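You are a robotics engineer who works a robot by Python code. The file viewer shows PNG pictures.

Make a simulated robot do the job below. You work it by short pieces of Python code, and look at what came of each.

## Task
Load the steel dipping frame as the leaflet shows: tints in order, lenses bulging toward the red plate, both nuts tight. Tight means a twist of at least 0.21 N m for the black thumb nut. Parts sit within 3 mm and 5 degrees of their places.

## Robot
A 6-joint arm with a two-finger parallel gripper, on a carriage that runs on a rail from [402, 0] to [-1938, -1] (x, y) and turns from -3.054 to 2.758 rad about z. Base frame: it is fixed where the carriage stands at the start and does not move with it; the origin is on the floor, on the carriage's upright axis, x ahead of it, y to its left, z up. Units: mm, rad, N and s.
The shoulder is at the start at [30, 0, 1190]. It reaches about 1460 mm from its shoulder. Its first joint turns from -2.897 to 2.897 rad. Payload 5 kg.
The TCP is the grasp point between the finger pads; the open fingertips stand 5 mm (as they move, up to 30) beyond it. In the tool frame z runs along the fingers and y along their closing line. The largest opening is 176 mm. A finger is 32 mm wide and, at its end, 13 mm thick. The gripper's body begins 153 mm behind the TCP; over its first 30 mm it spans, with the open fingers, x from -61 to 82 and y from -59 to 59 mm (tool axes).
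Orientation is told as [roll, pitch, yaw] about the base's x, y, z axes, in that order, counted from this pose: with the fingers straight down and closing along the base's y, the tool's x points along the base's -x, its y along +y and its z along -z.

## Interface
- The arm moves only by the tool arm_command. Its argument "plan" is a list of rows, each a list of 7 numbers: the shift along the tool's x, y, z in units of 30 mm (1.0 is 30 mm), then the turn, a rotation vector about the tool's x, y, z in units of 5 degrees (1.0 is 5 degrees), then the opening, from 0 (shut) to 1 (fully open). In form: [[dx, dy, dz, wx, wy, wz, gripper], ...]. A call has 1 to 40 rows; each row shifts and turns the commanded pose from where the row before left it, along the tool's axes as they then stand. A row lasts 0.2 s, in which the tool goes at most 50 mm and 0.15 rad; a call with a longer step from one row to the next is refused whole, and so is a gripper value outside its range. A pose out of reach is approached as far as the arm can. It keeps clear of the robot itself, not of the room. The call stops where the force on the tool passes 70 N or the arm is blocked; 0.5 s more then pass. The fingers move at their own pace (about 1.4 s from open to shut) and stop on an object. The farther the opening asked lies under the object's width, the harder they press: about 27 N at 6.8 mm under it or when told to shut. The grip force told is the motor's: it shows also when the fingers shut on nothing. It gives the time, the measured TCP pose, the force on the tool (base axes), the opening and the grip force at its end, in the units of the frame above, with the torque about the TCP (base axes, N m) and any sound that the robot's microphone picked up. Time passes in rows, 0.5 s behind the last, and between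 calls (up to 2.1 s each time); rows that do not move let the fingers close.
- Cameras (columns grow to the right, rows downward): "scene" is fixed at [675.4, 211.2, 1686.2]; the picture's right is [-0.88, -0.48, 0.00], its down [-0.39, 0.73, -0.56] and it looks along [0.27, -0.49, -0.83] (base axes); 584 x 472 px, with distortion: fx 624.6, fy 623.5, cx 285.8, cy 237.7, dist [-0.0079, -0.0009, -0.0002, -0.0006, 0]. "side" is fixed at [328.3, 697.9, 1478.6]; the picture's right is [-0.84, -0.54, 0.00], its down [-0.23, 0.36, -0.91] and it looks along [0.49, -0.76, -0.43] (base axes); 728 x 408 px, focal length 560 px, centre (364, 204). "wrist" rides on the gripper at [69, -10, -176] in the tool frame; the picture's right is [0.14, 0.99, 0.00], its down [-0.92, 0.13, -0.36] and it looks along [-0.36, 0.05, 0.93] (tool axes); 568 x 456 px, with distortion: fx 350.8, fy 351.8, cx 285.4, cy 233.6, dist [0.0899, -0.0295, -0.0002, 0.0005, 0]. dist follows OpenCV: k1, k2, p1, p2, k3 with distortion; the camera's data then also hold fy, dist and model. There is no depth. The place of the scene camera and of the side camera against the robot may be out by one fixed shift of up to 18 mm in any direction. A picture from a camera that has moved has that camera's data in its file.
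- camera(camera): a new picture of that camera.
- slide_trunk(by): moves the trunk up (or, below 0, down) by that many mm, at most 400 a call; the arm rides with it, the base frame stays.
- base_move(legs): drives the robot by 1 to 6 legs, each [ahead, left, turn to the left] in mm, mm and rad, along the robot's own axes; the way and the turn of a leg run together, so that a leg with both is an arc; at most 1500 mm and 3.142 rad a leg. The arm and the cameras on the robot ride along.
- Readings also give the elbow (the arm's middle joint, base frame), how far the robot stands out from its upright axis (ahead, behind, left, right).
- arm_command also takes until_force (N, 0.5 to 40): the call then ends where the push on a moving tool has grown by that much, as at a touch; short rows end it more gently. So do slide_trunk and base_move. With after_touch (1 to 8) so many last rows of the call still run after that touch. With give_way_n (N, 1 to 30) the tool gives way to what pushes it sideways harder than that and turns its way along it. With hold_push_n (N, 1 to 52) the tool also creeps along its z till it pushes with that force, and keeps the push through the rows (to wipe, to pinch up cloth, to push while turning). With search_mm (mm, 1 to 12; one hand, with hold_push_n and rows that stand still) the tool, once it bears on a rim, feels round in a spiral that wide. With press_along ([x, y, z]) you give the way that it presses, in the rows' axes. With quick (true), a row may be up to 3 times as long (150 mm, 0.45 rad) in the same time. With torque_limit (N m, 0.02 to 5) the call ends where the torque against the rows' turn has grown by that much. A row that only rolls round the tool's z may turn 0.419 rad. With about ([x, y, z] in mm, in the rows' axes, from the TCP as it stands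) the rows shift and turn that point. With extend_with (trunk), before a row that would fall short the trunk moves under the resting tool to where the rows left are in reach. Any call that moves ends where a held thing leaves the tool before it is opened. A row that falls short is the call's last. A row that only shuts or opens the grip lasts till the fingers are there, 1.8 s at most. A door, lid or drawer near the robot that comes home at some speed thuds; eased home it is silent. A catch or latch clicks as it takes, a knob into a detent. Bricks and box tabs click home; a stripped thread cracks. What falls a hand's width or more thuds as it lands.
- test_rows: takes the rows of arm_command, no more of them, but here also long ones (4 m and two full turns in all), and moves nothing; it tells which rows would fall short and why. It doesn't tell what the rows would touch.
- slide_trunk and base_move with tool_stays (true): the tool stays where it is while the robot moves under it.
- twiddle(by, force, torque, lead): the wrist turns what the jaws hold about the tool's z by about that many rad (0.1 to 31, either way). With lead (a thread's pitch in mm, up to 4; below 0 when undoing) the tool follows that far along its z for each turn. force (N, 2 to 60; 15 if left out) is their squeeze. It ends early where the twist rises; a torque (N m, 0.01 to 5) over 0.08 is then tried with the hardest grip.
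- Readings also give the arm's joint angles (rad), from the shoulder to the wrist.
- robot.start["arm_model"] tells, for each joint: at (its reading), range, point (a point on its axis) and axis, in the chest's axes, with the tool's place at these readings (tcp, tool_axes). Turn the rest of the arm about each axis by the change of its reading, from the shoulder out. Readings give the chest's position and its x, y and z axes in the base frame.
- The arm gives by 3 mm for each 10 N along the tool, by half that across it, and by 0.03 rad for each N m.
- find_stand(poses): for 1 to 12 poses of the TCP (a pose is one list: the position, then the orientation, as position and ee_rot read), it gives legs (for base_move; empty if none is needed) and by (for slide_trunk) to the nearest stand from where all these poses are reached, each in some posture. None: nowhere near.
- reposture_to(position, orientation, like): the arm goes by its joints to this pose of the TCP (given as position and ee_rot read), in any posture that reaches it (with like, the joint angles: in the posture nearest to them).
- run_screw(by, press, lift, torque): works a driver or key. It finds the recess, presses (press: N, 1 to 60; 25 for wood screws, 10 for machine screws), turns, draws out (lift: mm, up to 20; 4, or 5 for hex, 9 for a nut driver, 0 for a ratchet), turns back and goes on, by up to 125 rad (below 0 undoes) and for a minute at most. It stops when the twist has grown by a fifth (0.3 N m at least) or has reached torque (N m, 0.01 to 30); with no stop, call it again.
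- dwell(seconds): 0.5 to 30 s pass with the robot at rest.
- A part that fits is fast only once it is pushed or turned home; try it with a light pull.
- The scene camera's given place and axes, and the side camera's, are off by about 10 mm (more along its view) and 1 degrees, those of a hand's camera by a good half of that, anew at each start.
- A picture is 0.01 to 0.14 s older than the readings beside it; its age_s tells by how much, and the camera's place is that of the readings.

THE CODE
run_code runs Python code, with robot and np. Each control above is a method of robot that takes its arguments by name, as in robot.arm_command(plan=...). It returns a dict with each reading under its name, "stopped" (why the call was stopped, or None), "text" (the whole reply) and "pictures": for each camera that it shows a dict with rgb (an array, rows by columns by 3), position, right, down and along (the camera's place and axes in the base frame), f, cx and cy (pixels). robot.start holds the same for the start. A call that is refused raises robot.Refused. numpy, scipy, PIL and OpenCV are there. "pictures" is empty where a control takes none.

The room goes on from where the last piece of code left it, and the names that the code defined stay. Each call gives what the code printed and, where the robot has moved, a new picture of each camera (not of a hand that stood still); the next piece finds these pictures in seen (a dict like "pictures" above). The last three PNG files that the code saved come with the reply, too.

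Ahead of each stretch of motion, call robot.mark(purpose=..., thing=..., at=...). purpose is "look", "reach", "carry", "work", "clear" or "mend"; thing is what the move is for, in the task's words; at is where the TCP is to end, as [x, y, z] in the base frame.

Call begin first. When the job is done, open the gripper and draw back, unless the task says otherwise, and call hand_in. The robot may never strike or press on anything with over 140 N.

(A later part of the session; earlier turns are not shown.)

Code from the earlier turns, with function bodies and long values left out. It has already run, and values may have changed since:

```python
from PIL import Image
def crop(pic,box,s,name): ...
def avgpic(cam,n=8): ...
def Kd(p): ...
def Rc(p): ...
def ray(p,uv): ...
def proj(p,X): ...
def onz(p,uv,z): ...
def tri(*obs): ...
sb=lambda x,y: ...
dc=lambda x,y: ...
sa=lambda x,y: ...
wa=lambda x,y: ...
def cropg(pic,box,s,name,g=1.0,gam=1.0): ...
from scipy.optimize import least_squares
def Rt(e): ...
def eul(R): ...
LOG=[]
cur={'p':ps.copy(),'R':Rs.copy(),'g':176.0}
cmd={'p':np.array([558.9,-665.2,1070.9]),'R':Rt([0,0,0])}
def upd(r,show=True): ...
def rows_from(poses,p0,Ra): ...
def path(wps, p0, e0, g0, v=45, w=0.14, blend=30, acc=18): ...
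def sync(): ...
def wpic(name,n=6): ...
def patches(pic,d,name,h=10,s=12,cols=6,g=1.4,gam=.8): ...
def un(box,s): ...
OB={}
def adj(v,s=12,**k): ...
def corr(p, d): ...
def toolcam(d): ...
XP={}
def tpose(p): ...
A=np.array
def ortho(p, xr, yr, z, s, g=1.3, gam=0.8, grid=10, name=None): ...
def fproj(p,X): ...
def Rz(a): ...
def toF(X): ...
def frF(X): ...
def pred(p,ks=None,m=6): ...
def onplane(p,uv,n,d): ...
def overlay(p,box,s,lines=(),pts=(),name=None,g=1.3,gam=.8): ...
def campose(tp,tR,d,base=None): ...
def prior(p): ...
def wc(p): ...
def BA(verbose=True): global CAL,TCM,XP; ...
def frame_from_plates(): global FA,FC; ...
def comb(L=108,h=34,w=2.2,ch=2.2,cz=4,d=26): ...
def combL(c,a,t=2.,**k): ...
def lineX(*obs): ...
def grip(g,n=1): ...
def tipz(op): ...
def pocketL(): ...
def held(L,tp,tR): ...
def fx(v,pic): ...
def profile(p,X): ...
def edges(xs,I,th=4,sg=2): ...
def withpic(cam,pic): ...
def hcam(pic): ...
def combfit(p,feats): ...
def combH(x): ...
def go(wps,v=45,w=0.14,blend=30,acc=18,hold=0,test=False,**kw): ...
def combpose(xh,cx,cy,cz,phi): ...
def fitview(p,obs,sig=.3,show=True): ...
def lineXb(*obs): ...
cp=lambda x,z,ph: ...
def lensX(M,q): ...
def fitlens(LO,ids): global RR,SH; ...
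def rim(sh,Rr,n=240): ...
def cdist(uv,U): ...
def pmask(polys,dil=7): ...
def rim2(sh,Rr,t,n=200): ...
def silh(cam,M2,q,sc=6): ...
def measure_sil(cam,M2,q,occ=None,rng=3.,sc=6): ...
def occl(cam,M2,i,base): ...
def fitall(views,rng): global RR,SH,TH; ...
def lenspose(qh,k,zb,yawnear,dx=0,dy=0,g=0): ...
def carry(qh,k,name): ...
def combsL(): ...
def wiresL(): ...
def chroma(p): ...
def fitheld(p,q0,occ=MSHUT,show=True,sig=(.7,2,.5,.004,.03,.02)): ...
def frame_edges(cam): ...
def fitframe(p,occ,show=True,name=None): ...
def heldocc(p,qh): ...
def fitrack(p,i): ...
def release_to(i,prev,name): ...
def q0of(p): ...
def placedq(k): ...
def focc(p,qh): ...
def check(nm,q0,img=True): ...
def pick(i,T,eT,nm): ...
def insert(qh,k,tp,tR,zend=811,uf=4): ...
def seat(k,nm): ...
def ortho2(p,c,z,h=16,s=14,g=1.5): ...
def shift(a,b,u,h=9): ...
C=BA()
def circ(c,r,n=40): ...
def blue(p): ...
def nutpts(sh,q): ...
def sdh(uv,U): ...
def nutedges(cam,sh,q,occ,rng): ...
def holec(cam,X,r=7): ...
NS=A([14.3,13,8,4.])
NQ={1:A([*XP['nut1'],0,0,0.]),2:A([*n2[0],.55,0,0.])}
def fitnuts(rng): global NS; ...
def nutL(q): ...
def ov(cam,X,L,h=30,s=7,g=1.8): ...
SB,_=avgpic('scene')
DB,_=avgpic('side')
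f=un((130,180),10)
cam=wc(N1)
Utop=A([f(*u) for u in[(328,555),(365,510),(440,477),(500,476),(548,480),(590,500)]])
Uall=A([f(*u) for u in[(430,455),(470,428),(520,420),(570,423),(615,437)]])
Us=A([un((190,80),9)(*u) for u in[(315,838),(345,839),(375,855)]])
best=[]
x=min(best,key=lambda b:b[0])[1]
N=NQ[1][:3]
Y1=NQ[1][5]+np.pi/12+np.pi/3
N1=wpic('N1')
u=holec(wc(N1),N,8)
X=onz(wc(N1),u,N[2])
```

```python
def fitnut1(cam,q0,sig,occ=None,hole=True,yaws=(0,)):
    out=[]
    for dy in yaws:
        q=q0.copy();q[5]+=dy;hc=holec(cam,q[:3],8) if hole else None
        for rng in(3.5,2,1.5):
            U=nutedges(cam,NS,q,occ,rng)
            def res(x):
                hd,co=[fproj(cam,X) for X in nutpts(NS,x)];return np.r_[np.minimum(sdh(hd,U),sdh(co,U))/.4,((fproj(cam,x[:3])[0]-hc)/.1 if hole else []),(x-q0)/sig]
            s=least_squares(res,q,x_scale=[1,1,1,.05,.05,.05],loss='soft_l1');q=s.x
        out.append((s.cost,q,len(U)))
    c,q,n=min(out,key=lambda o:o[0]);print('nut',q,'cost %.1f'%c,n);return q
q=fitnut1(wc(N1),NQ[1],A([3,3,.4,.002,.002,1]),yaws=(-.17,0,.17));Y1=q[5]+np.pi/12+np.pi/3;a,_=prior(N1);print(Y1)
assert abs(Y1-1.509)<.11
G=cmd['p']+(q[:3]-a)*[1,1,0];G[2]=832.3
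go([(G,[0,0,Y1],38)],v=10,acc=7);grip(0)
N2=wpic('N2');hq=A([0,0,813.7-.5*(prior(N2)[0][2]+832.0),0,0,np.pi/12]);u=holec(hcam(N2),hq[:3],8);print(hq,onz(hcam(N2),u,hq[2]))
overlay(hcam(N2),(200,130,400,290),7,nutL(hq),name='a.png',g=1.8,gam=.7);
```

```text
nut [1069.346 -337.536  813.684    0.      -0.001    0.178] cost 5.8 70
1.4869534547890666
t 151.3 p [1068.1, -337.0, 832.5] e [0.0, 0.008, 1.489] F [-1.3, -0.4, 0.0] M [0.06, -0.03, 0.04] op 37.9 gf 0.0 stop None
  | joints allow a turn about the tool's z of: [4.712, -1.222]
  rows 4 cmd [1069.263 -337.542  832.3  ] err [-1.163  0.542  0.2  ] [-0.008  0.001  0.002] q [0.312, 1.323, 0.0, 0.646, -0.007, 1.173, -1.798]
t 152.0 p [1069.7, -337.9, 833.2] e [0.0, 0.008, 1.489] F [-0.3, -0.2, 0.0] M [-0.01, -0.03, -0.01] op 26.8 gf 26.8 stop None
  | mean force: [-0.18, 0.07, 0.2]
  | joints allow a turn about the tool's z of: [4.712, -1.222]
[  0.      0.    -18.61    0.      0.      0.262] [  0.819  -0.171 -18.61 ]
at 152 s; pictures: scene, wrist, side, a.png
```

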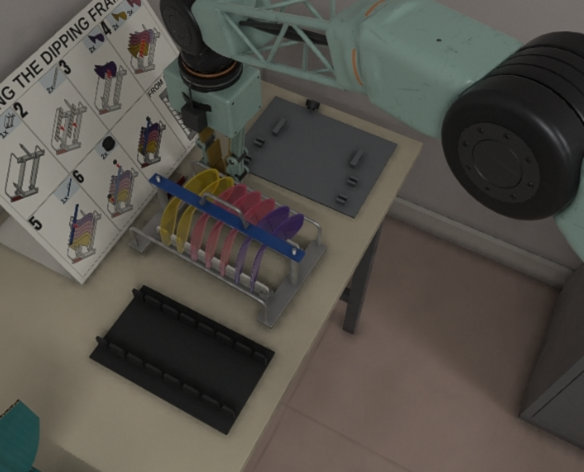

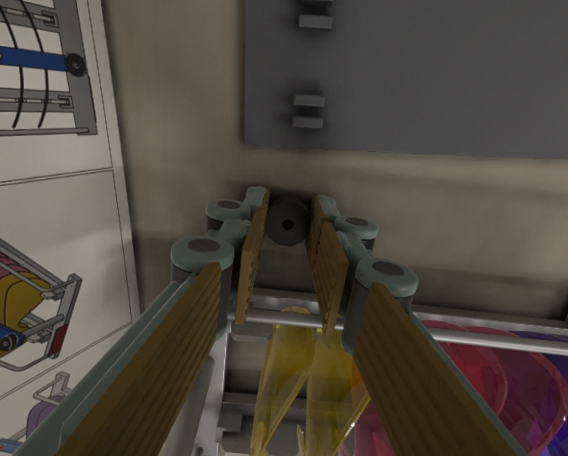

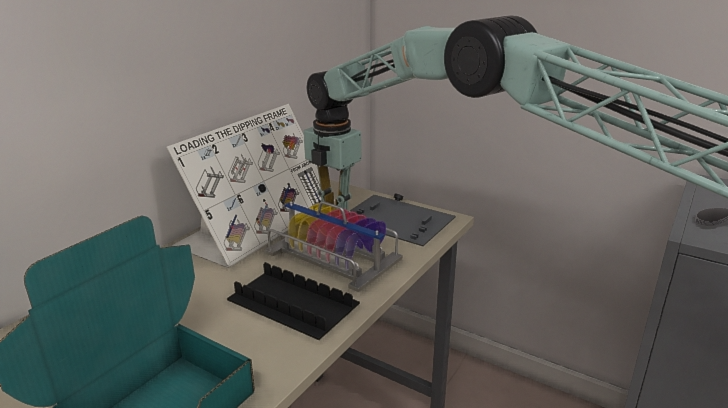

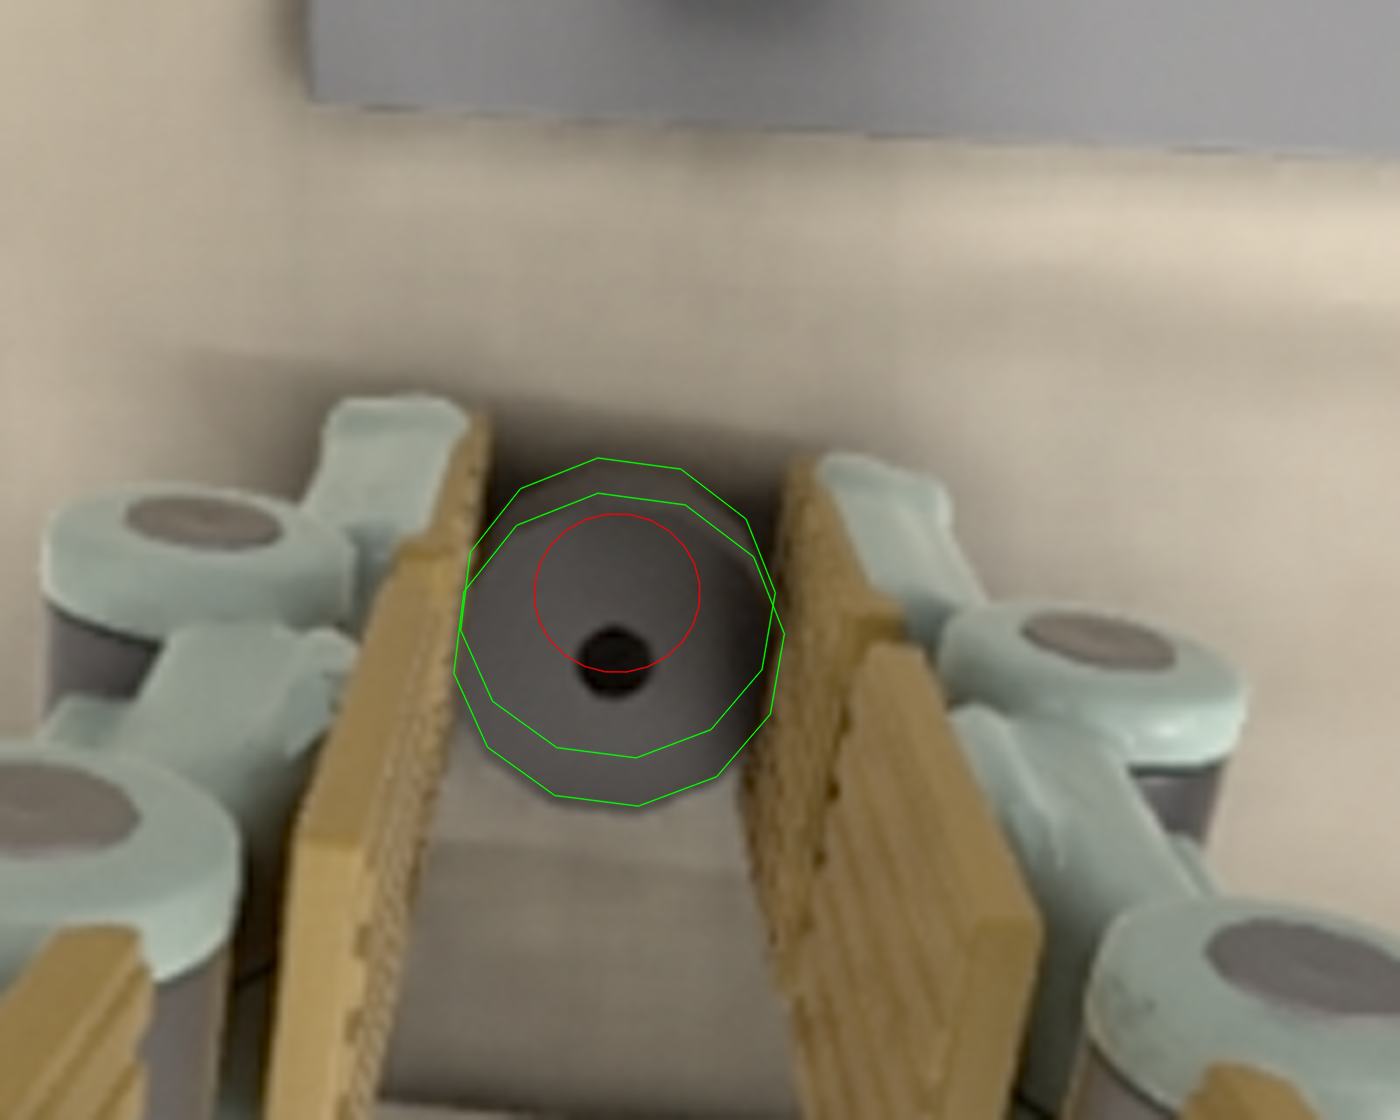

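```python
hn=A([.8,-.1,-18.6]);PN=XP['postN'].copy();PF=XP['postF'].copy()
def over(P_,z,yaw,hn): o=Rz(yaw)@hn;return A([P_[0]-o[0],P_[1]-o[1],z]),A([0,0,yaw]),0
robot.mark(purpose='carry',thing='first black thumb nut',at=[float(PN[0]),float(PN[1]),940.])
p=cmd['p'].copy();e=cmd['e'].copy()
go([([p[0],p[1],935],e,0),([p[0],p[1],980],e+[0,0,.05],0),over(PN,980,2.62,hn),over(PN,946,2.65,hn)],v=36,w=.145,acc=10,blend=[2,30,16],hold=1)
N3=wpic('N3',8);print(onz(hcam(N3),holec(hcam(N3),hn,8),hn[2]))
OB['N3']=pred(N3,['frNR','frNL','plNRin','plNLin','matNL','matNR','rkNR','rkNL','tab','bl1','bl2'],m=2);patches(N3,OB['N3'],'a.png',h=12,s=10);cropg(N3,(0,0,568,456),2.5,'b.png',1.4,.8);
```

```text
t 155.5 p [870.7, -216.2, 947.0] e [0.003, -0.004, 2.649] F [0.1, -0.1, -1.3] M [-0.03, 0.0, 0.02] op 26.8 gf 26.4 stop None
  | joints allow a turn about the tool's z of: [5.76, 0.0]
  rows 17 cmd [ 870.174 -216.389  946.   ] err [0.526 0.189 1.   ] [-0.001  0.005 -0.001] q [0.251, 0.838, 0.0, 1.548, -0.003, 0.759, -2.896]
[  1.146  -0.288 -18.6  ]
at 156 s; pictures: scene, wrist, side, a.png, b.png
```

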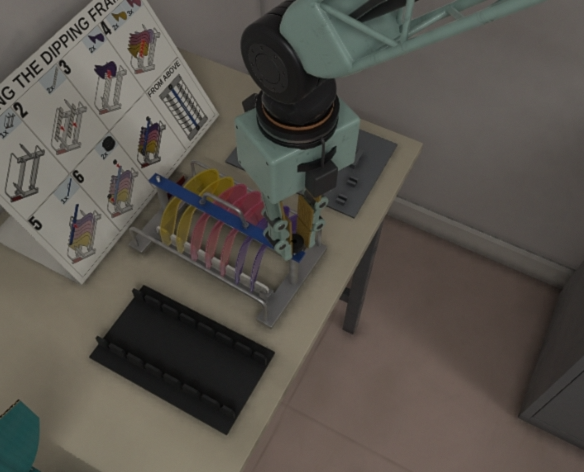

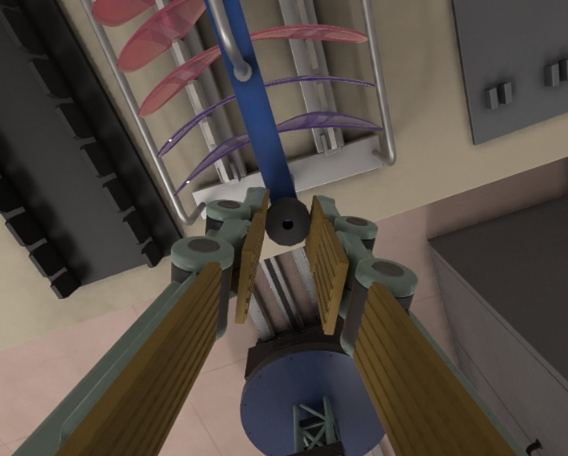

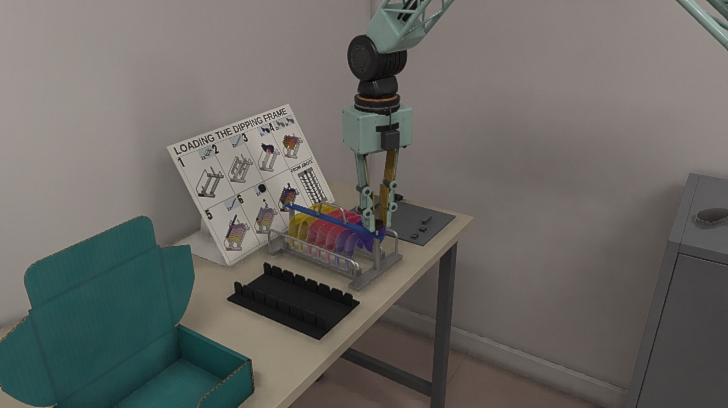

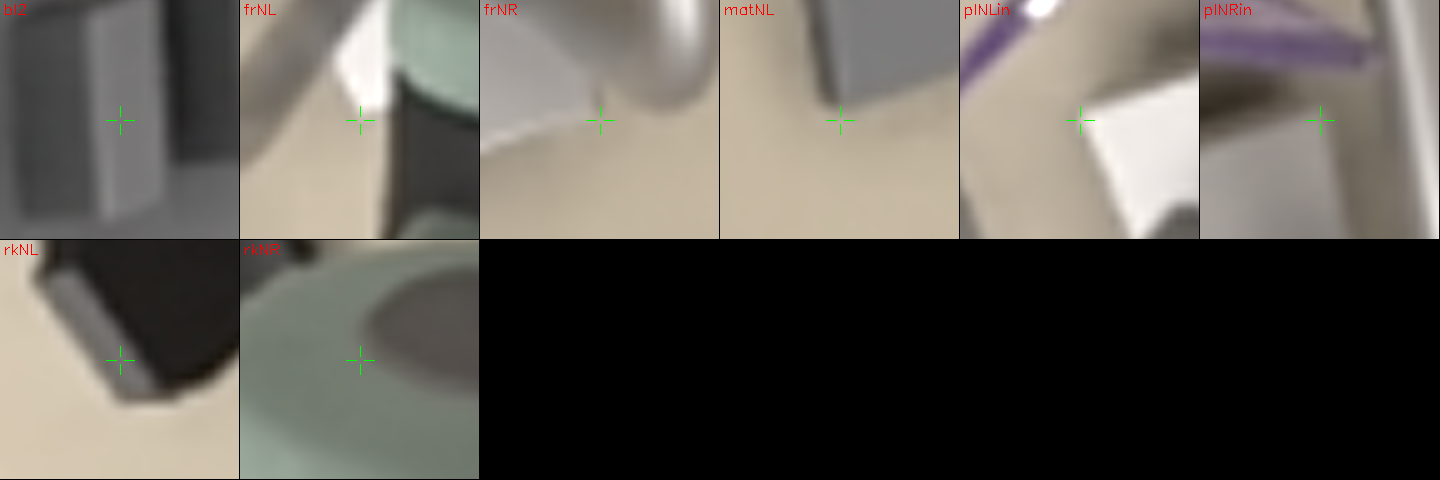

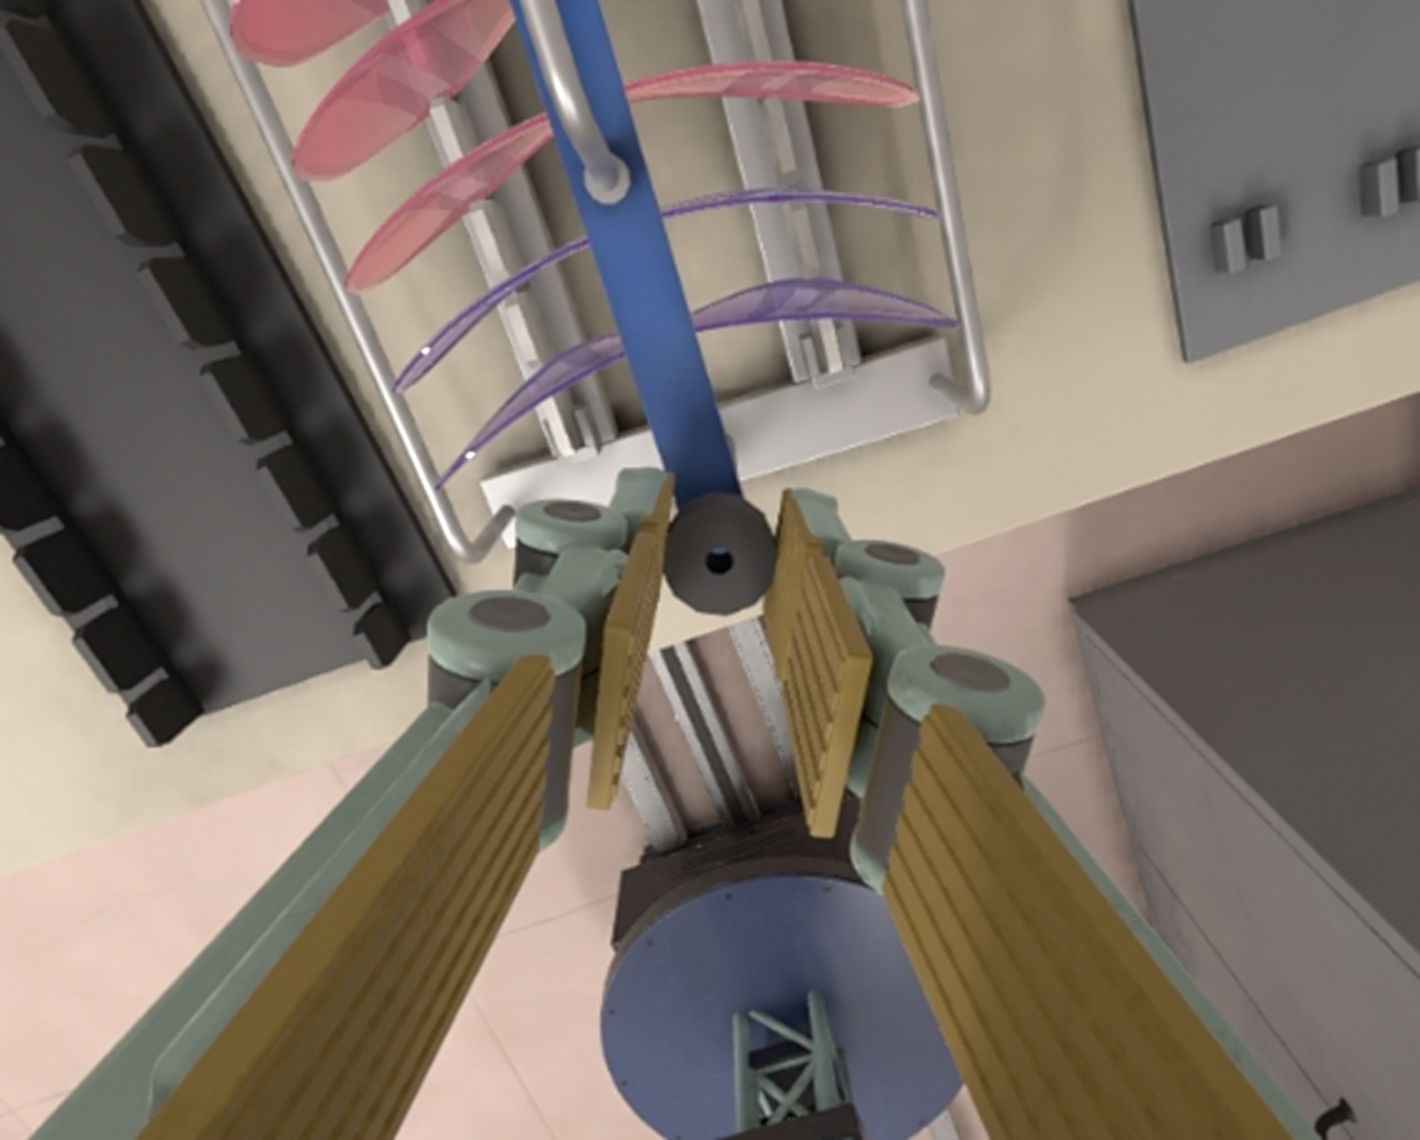

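```python
for k in('rkNL','rkNR','bl2'):OB['N3'].pop(k)
adj('N3',10,frNL=(1,-4),frNR=(1,-3),matNL=(3,-9),plNLin=(-3,-6),plNRin=(-2,-9))
tp,tR=fitview(N3,OB['N3']);b=held([[hn+[0,0,-16]]],tp,tR)[0][0];d=b-PN;print('nut bottom - stud',d)
ys=np.arange(-13,13,.05)
for x in(-105,-85,-60):print(x,edges(ys,profile(blue(wc(N3)),frF(np.c_[0*ys+x,ys,0*ys+897.2])),15,4))
G=cmd['p']-d*[.8,.8,0];G[2]=934
r=go([(G+[0,0,9],cmd['e'],0),(G,cmd['e'],0)],v=2,acc=2,blend=1,until_force=3)
N4=wpic('N4',6);DB,_=avgpic('side');print(tpose(N4)[0])
Image.fromarray(np.hstack([cropg(N3,(245,180,335,270),8,None,1.8,.7),cropg(N4,(245,180,335,270),8,None,1.8,.7)])).save('a.png');cropg(DB,(350,205,410,255),16,'b.png',1.6,.8);
```

```text
fit [ 870.473 -216.607  946.618] F [-124.66    -0.79   946.618] [ 0.004 -0.005  2.649] vs cmd [ 0.299 -0.218  0.618] res [-0.2 -0.1 -0.  -0.3 -0.1  0.2  0.2  0.1  0.2  0.2]
nut bottom - stud [ 0.091 -0.249  5.963]
-105 [(-8.7, 15), (8.9, -19)]
-85 [(-8.7, 31), (9.3, -30)]
-60 [(-8.7, 40), (9.3, -36)]
t 157.6 p [870.5, -215.8, 937.0] e [0.002, -0.002, 2.649] F [-0.2, -0.5, 0.7] M [0.07, 0.0, 0.0] op 26.8 gf 26.4 stop stopped in row 8: the force on the tool changed by as much as was asked; the commanded pose now lies on the row's line, as far along as the tool got
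  | joints allow a turn about the tool's z of: [5.76, 0.0]
  | stopped in row 8: the force on the tool changed by as much as was asked; the commanded pose now lies on the row's line, as far along as the tool got
  rows 8 cmd [ 870.102 -216.19   937.009] err [ 0.398  0.39  -0.009] [-0.001  0.003 -0.001] q [0.251, 0.848, 0.0, 1.552, -0.002, 0.745, -2.897]
[ 870.387 -218.215  936.031]
at 158 s; pictures: scene, wrist, side, a.png, b.png
```

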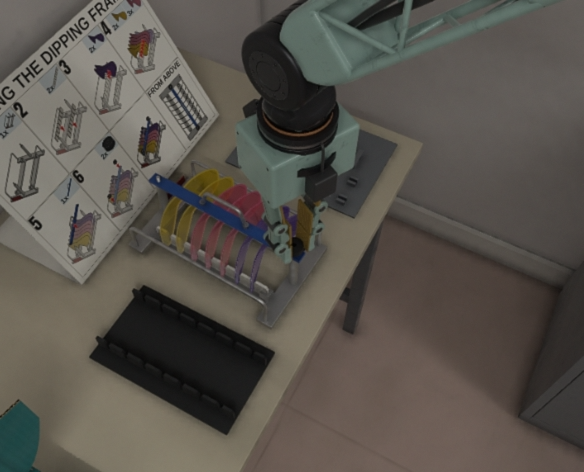

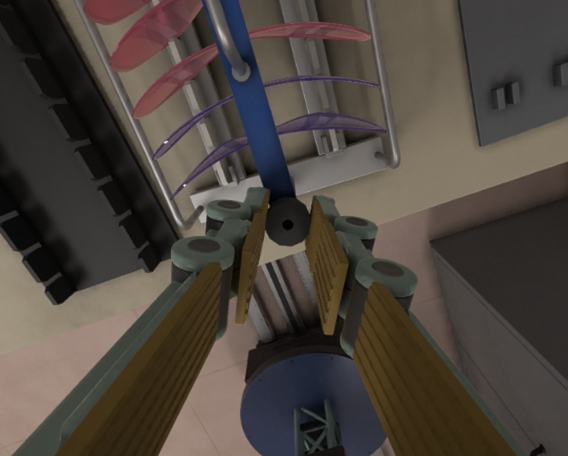

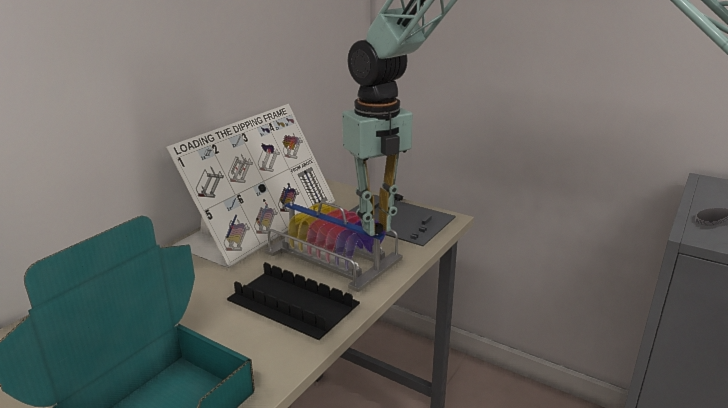

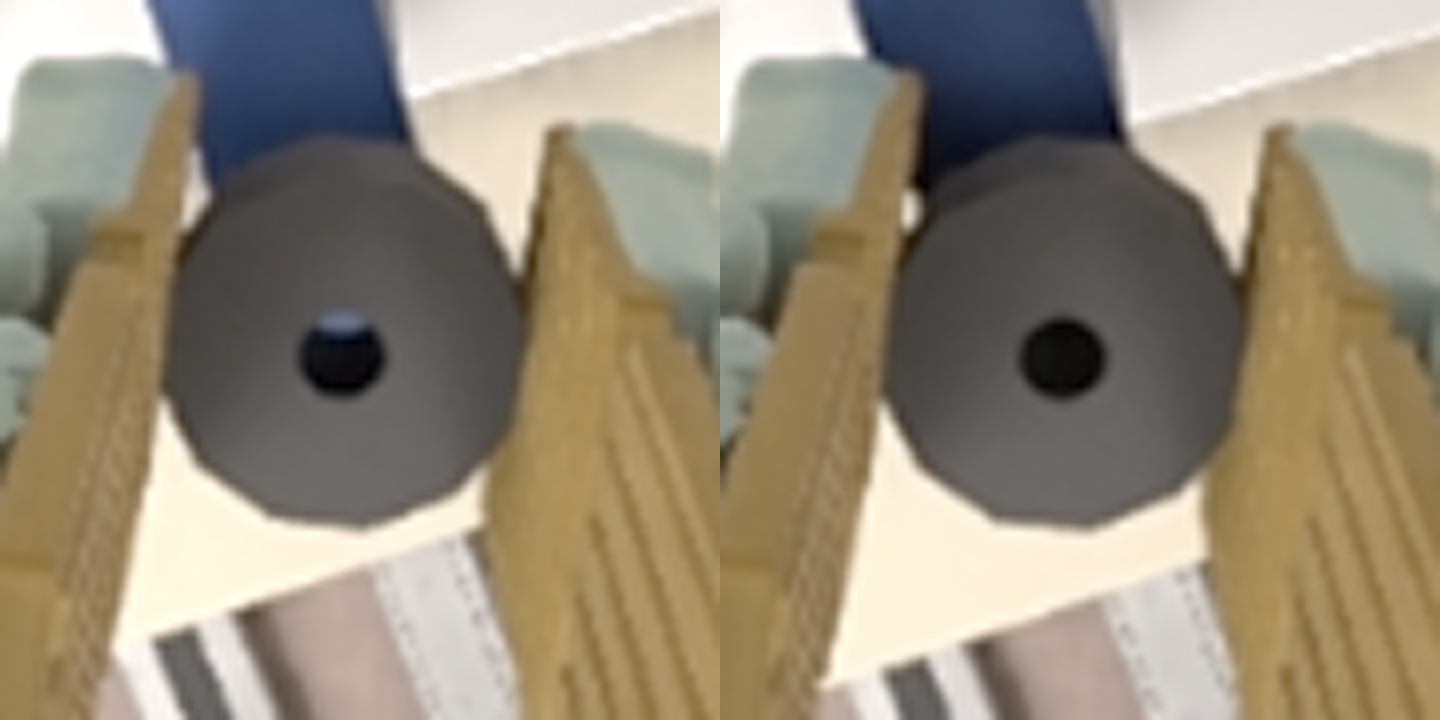

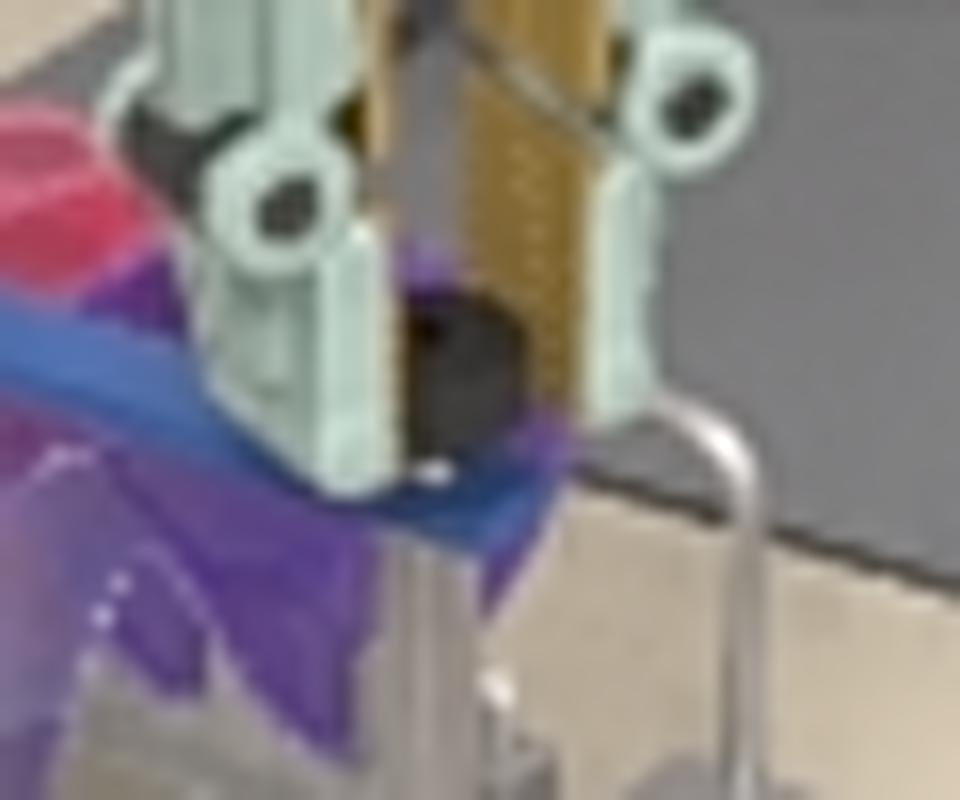

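```python
robot.mark(purpose='work',thing='first black thumb nut',at=[float(PN[0]),float(PN[1]),932.])
def roll(ang,step=.38,**kw):
    n=int(np.ceil(abs(ang)/step))+1;w=np.ones(n);w[0]=w[-1]=.5;w*=ang/w.sum()
    return upd(robot.arm_command(plan=[[0,0,0,0,0,float(a/np.radians(5)),cur['g']/176] for a in w],**kw))
try:r=roll(5.7,about=[-.7,-.1,0],hold_push_n=4,torque_limit=.15)
except robot.Refused as ex:print('refused',ex)
print(cur['r']['text'])
N5=wpic('N5',6);print(tpose(N5)[0]);OB['N5']=pred(N5,['frNR','frNL','plNRin','plNLin','matNL','tab'],m=2);patches(N5,OB['N5'],'b.png',h=12,s=10)
Image.fromarray(np.hstack([cropg(N4,(245,180,335,270),8,None,1.8,.7),cropg(N5,(245,180,335,270),8,None,1.8,.7)])).save('a.png')
```

```text
t 163.4 p [870.8, -215.5, 935.5] e [-0.002, 0.001, -3.054] F [1.0, -0.3, 3.2] M [0.0, 0.02, 0.02] op 26.0 gf 26.2 stop None
  | joints allow a turn about the tool's z of: [0.175, -5.76]
time: 163.4
position: [870.8, -215.5, 935.5]
ee_rot: [-0.002, 0.001, -3.054]
contact_force: [1.0, -0.3, 3.2]
moment: [0.0, 0.02, 0.02]
opening: 26.0
grip_force: 26.2
joint angles: [0.251, 0.848, 0.0, 1.553, -0.002, 0.74, 2.805]
elbow: [530.7, -127.7, 1585.3]
joints allow a turn about the tool's z of: [0.175, -5.76]
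trunk travel left (down, up): [-157.0, 193.0]
robot x, y, heading: [-2.3, -2.6, -0.001]
stands out: [959.0, 2168.0, 355.0, 278.0]
chest position: [-0.1, -0.7, 1190.3]
chest axes: [[1.0, 0.0, 0.0001], [0.0, 1.0, 0.0], [-0.0001, 0.0, 1.0]]
[ 871.478 -216.939  934.945]
at 163 s; pictures: scene, wrist, side, b.png, a.png
```

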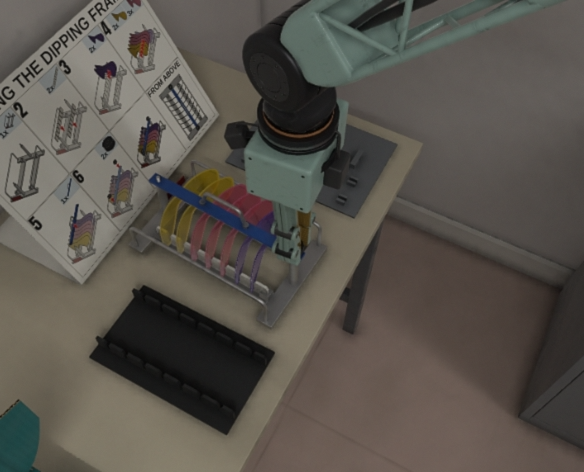

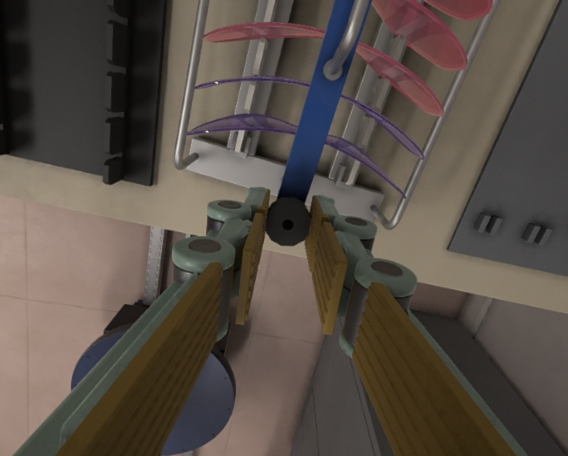

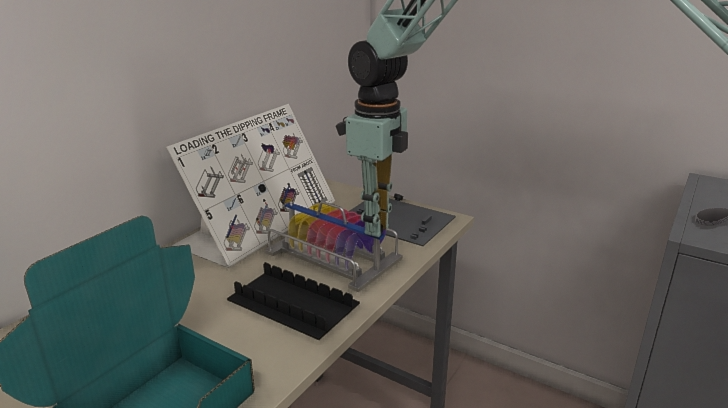

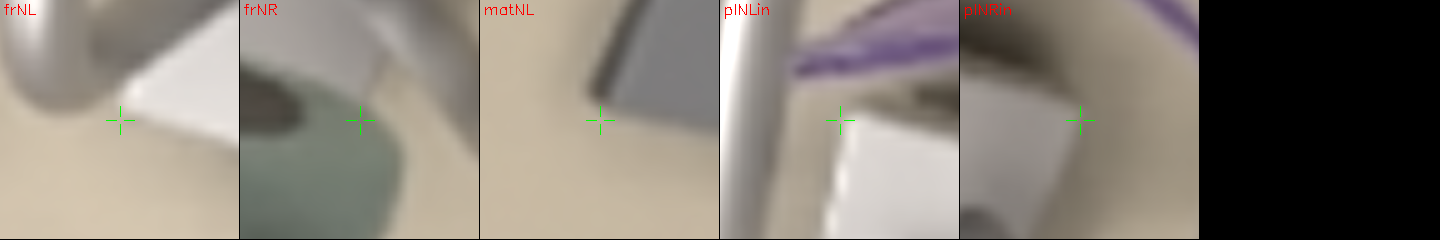

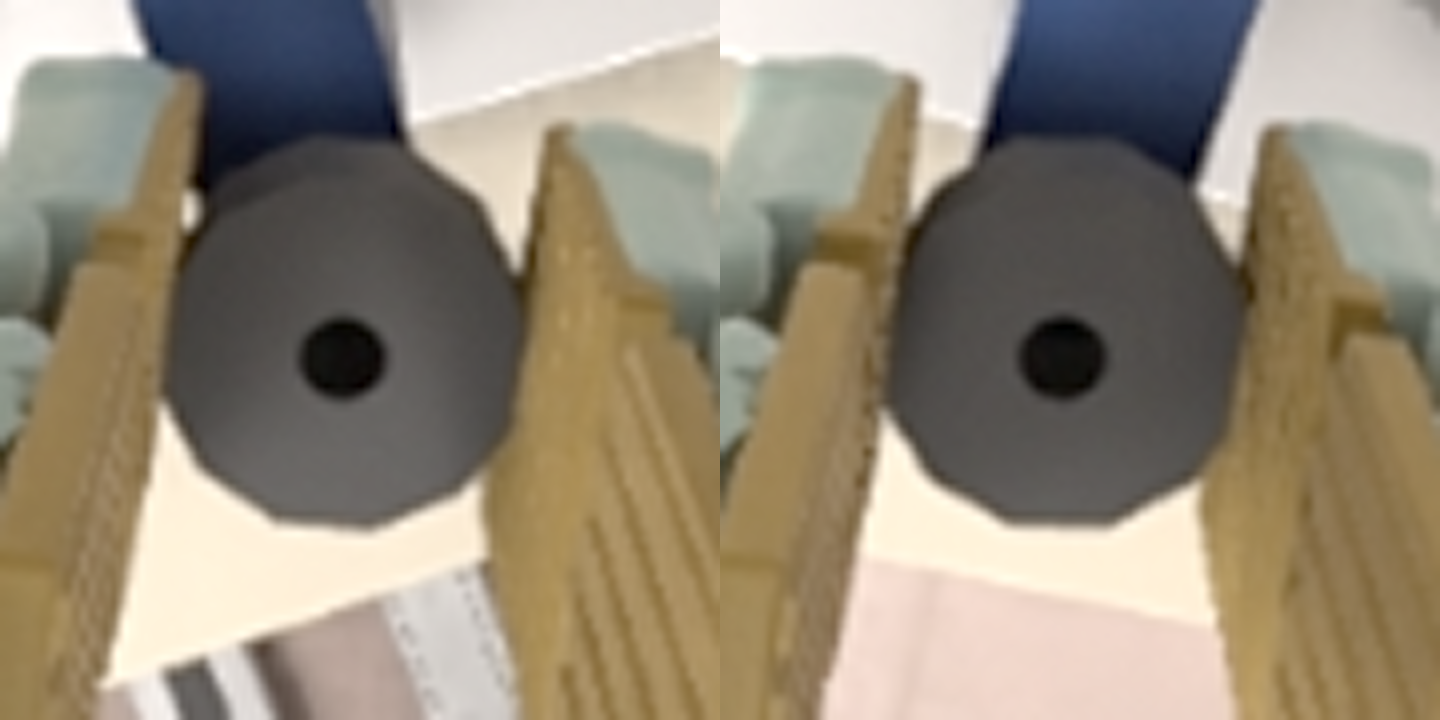

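```python
OB['N5'].pop('frNR');adj('N5',10,frNL=(-5,-7),matNL=(2,-12),plNLin=(12,-8),plNRin=(5,-10))
tp,tR=fitview(N5,OB['N5']);d=tR.T@((PN-tp)*[1,1,0]);print(d)
grip(35)
n=10;w=np.ones(n);w[0]=w[-1]=.5;w*=-np.pi/w.sum()
upd(robot.arm_command(plan=[[float(d[0]/30),float(d[1]/30),-.5/30,0,0,0,35/176]]+[[0,0,0,0,0,float(a/np.radians(5)),35/176] for a in w]))
N6=wpic('N6',6);print(onz(hcam(N6),holec(hcam(N6),hn,8),-19.3),prior(N6)[0])
```

```text
fit [ 870.454 -216.027  935.594] F [-124.714   -0.212  935.594] [ 0.    -0.001 -3.054] vs cmd [ 0.353  0.163 -1.414] res [ 0.9 -0.1  0.1  0.3 -0.8 -0.  -0.2  0.1]
[-0.925 -0.186  0.001]
t 164.2 p [869.9, -215.8, 934.8] e [0.0, -0.004, -3.048] F [-0.9, -0.8, 0.3] M [-0.01, 0.02, 0.0] op 35.3 gf 0.1 stop None
  | mean force: [0.49, 0.09, 1.06]
  | joints allow a turn about the tool's z of: [0.175, -5.76]
t 167.1 p [870.0, -214.9, 937.1] e [-0.003, 0.001, 0.097] F [0.2, -0.2, 0.1] M [0.01, -0.01, 0.0] op 35.3 gf 0.0 stop None
  | joints allow a turn about the tool's z of: [3.316, -2.618]
[  0.703  -0.59  -19.3  ] [ 869.588 -214.235  936.172]
at 167 s; pictures: scene, wrist, side
```

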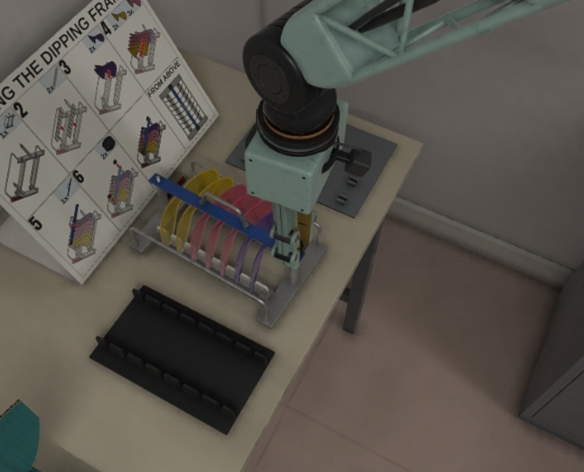

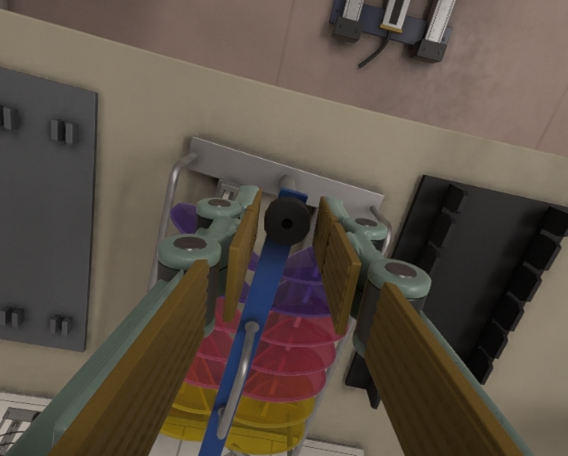

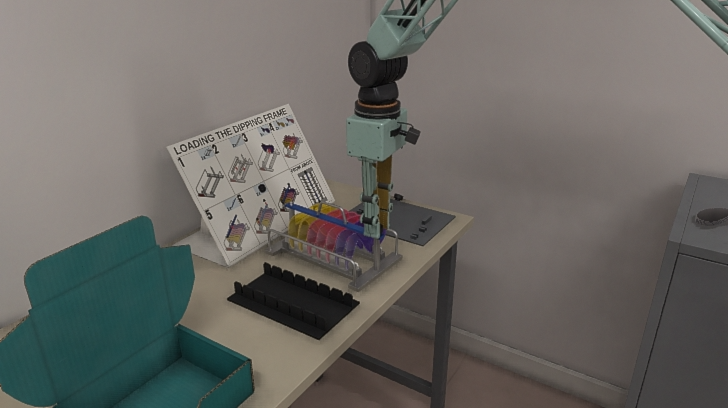

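```python
robot.mark(purpose="work", thing="first thumb nut (near post)", at=[869.7,-215.0,932.5])
r=robot.twiddle(by=31, force=12, torque=0.28, lead=1)
print(r['text'])
```

```text
time: 222.1
position: [869.3, -214.9, 930.9]
ee_rot: [-0.005, 0.007, -0.241]
contact_force: [-0.1, 0.3, 0.2]
mean force: [0.22, 0.22, -0.01]
moment: [0.0, -0.01, 0.02]
opening: 40.0
grip_force: 0.2
joint angles: [0.25, 0.857, 0.0, 1.55, -0.007, 0.744, -0.002]
elbow: [532.1, -126.8, 1582.3]
trunk travel left (down, up): [-157.0, 193.0]
robot x, y, heading: [-2.3, -2.6, -0.001]
stands out: [938.0, 2168.0, 355.0, 282.0]
chest position: [-0.0, -0.7, 1190.3]
chest axes: [[1.0, 0.0, 0.0], [0.0, 1.0, 0.0], [0.0, 0.0, 1.0]]
fingers rolled: 19.862
strokes: 9
stopped: the twist at the wrist rose to the torque asked for
at 222 s; pictures: scene, wrist, side
```

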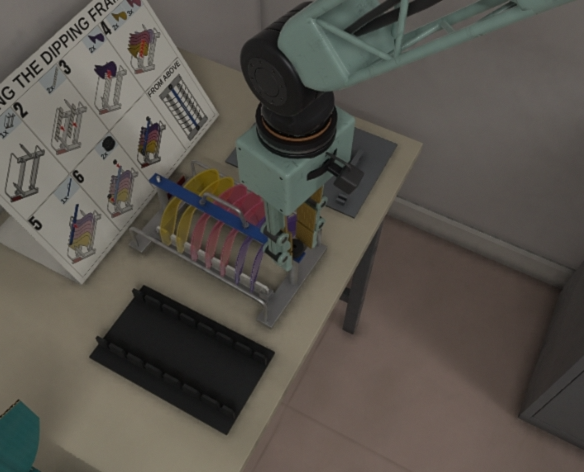

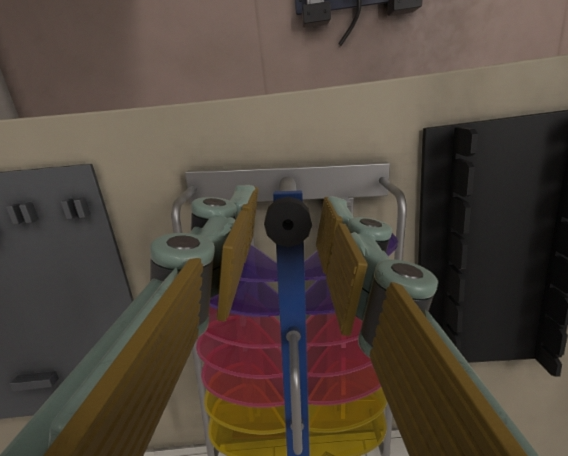

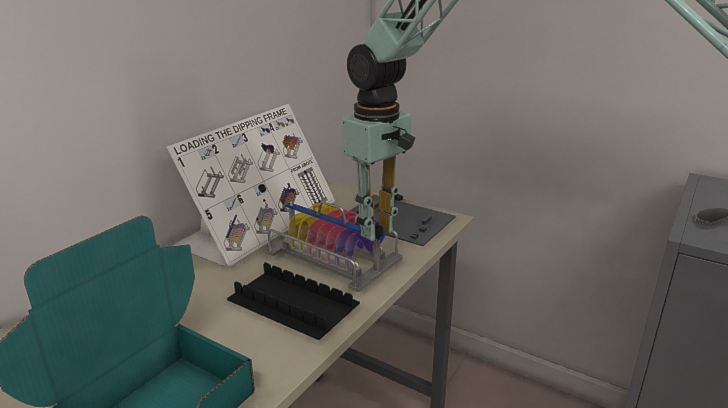

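```python
upd(r)
import inspect
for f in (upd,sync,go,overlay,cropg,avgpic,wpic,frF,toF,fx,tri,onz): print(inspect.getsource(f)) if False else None
pS,_=avgpic('scene'); pD,_=avgpic('side'); pW,rw=avgpic('wrist')
cropg(pS,(110,140,350,340),4,'s.png')
cropg(pD,(250,170,430,300),6,'d.png')
cropg(pW,(170,150,410,456),3,'w.png')
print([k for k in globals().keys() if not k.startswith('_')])
```

```text
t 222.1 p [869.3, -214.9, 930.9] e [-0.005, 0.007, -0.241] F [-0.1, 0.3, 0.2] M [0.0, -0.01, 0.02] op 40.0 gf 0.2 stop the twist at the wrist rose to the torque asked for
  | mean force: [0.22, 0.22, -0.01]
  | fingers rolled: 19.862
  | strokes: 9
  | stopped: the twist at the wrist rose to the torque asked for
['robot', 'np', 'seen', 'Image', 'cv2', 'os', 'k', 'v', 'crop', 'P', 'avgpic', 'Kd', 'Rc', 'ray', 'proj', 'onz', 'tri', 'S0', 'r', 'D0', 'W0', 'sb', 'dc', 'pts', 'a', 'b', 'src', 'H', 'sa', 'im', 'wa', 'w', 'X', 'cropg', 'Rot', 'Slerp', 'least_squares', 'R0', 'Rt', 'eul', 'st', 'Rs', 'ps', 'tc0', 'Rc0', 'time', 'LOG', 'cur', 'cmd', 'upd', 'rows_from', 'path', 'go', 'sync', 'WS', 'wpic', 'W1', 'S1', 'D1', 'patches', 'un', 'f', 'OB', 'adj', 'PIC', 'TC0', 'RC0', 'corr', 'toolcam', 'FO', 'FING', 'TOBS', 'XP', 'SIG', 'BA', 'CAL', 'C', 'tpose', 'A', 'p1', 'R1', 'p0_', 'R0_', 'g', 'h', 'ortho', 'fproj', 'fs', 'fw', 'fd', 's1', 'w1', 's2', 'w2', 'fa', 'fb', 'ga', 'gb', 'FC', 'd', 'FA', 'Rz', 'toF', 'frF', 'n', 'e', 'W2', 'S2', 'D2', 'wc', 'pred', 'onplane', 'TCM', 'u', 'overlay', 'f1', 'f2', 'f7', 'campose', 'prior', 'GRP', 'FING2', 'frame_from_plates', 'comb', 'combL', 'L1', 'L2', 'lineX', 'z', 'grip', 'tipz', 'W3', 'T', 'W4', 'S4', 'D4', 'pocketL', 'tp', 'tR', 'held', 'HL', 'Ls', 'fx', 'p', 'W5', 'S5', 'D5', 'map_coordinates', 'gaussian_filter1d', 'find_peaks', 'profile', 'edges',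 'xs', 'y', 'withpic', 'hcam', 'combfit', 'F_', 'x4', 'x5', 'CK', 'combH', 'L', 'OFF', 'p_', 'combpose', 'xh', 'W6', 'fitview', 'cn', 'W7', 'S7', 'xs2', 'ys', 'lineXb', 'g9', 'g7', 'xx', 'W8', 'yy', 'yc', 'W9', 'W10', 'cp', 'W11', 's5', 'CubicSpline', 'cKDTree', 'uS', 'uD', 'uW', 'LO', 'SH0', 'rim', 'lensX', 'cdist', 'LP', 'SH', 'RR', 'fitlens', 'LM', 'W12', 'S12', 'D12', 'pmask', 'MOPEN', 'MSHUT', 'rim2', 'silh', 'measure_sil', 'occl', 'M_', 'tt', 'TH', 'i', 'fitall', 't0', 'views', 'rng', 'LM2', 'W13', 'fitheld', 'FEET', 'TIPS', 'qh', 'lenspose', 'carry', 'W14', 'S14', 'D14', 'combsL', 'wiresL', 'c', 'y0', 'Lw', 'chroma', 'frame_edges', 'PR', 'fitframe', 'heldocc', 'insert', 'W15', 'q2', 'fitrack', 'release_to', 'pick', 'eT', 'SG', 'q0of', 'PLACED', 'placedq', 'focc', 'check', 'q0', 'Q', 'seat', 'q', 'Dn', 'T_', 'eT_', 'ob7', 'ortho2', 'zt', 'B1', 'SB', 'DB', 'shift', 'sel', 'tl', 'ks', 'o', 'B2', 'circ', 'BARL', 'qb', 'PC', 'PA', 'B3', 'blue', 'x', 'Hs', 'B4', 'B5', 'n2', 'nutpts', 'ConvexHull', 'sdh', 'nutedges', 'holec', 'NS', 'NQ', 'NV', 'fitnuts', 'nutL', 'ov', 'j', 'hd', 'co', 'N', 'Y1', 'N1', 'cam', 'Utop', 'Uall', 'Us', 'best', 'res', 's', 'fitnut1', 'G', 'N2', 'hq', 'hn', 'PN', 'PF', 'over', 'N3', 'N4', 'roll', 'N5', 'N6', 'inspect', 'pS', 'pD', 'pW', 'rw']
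at 222 s; pictures: s.png, d.png, w.png
```

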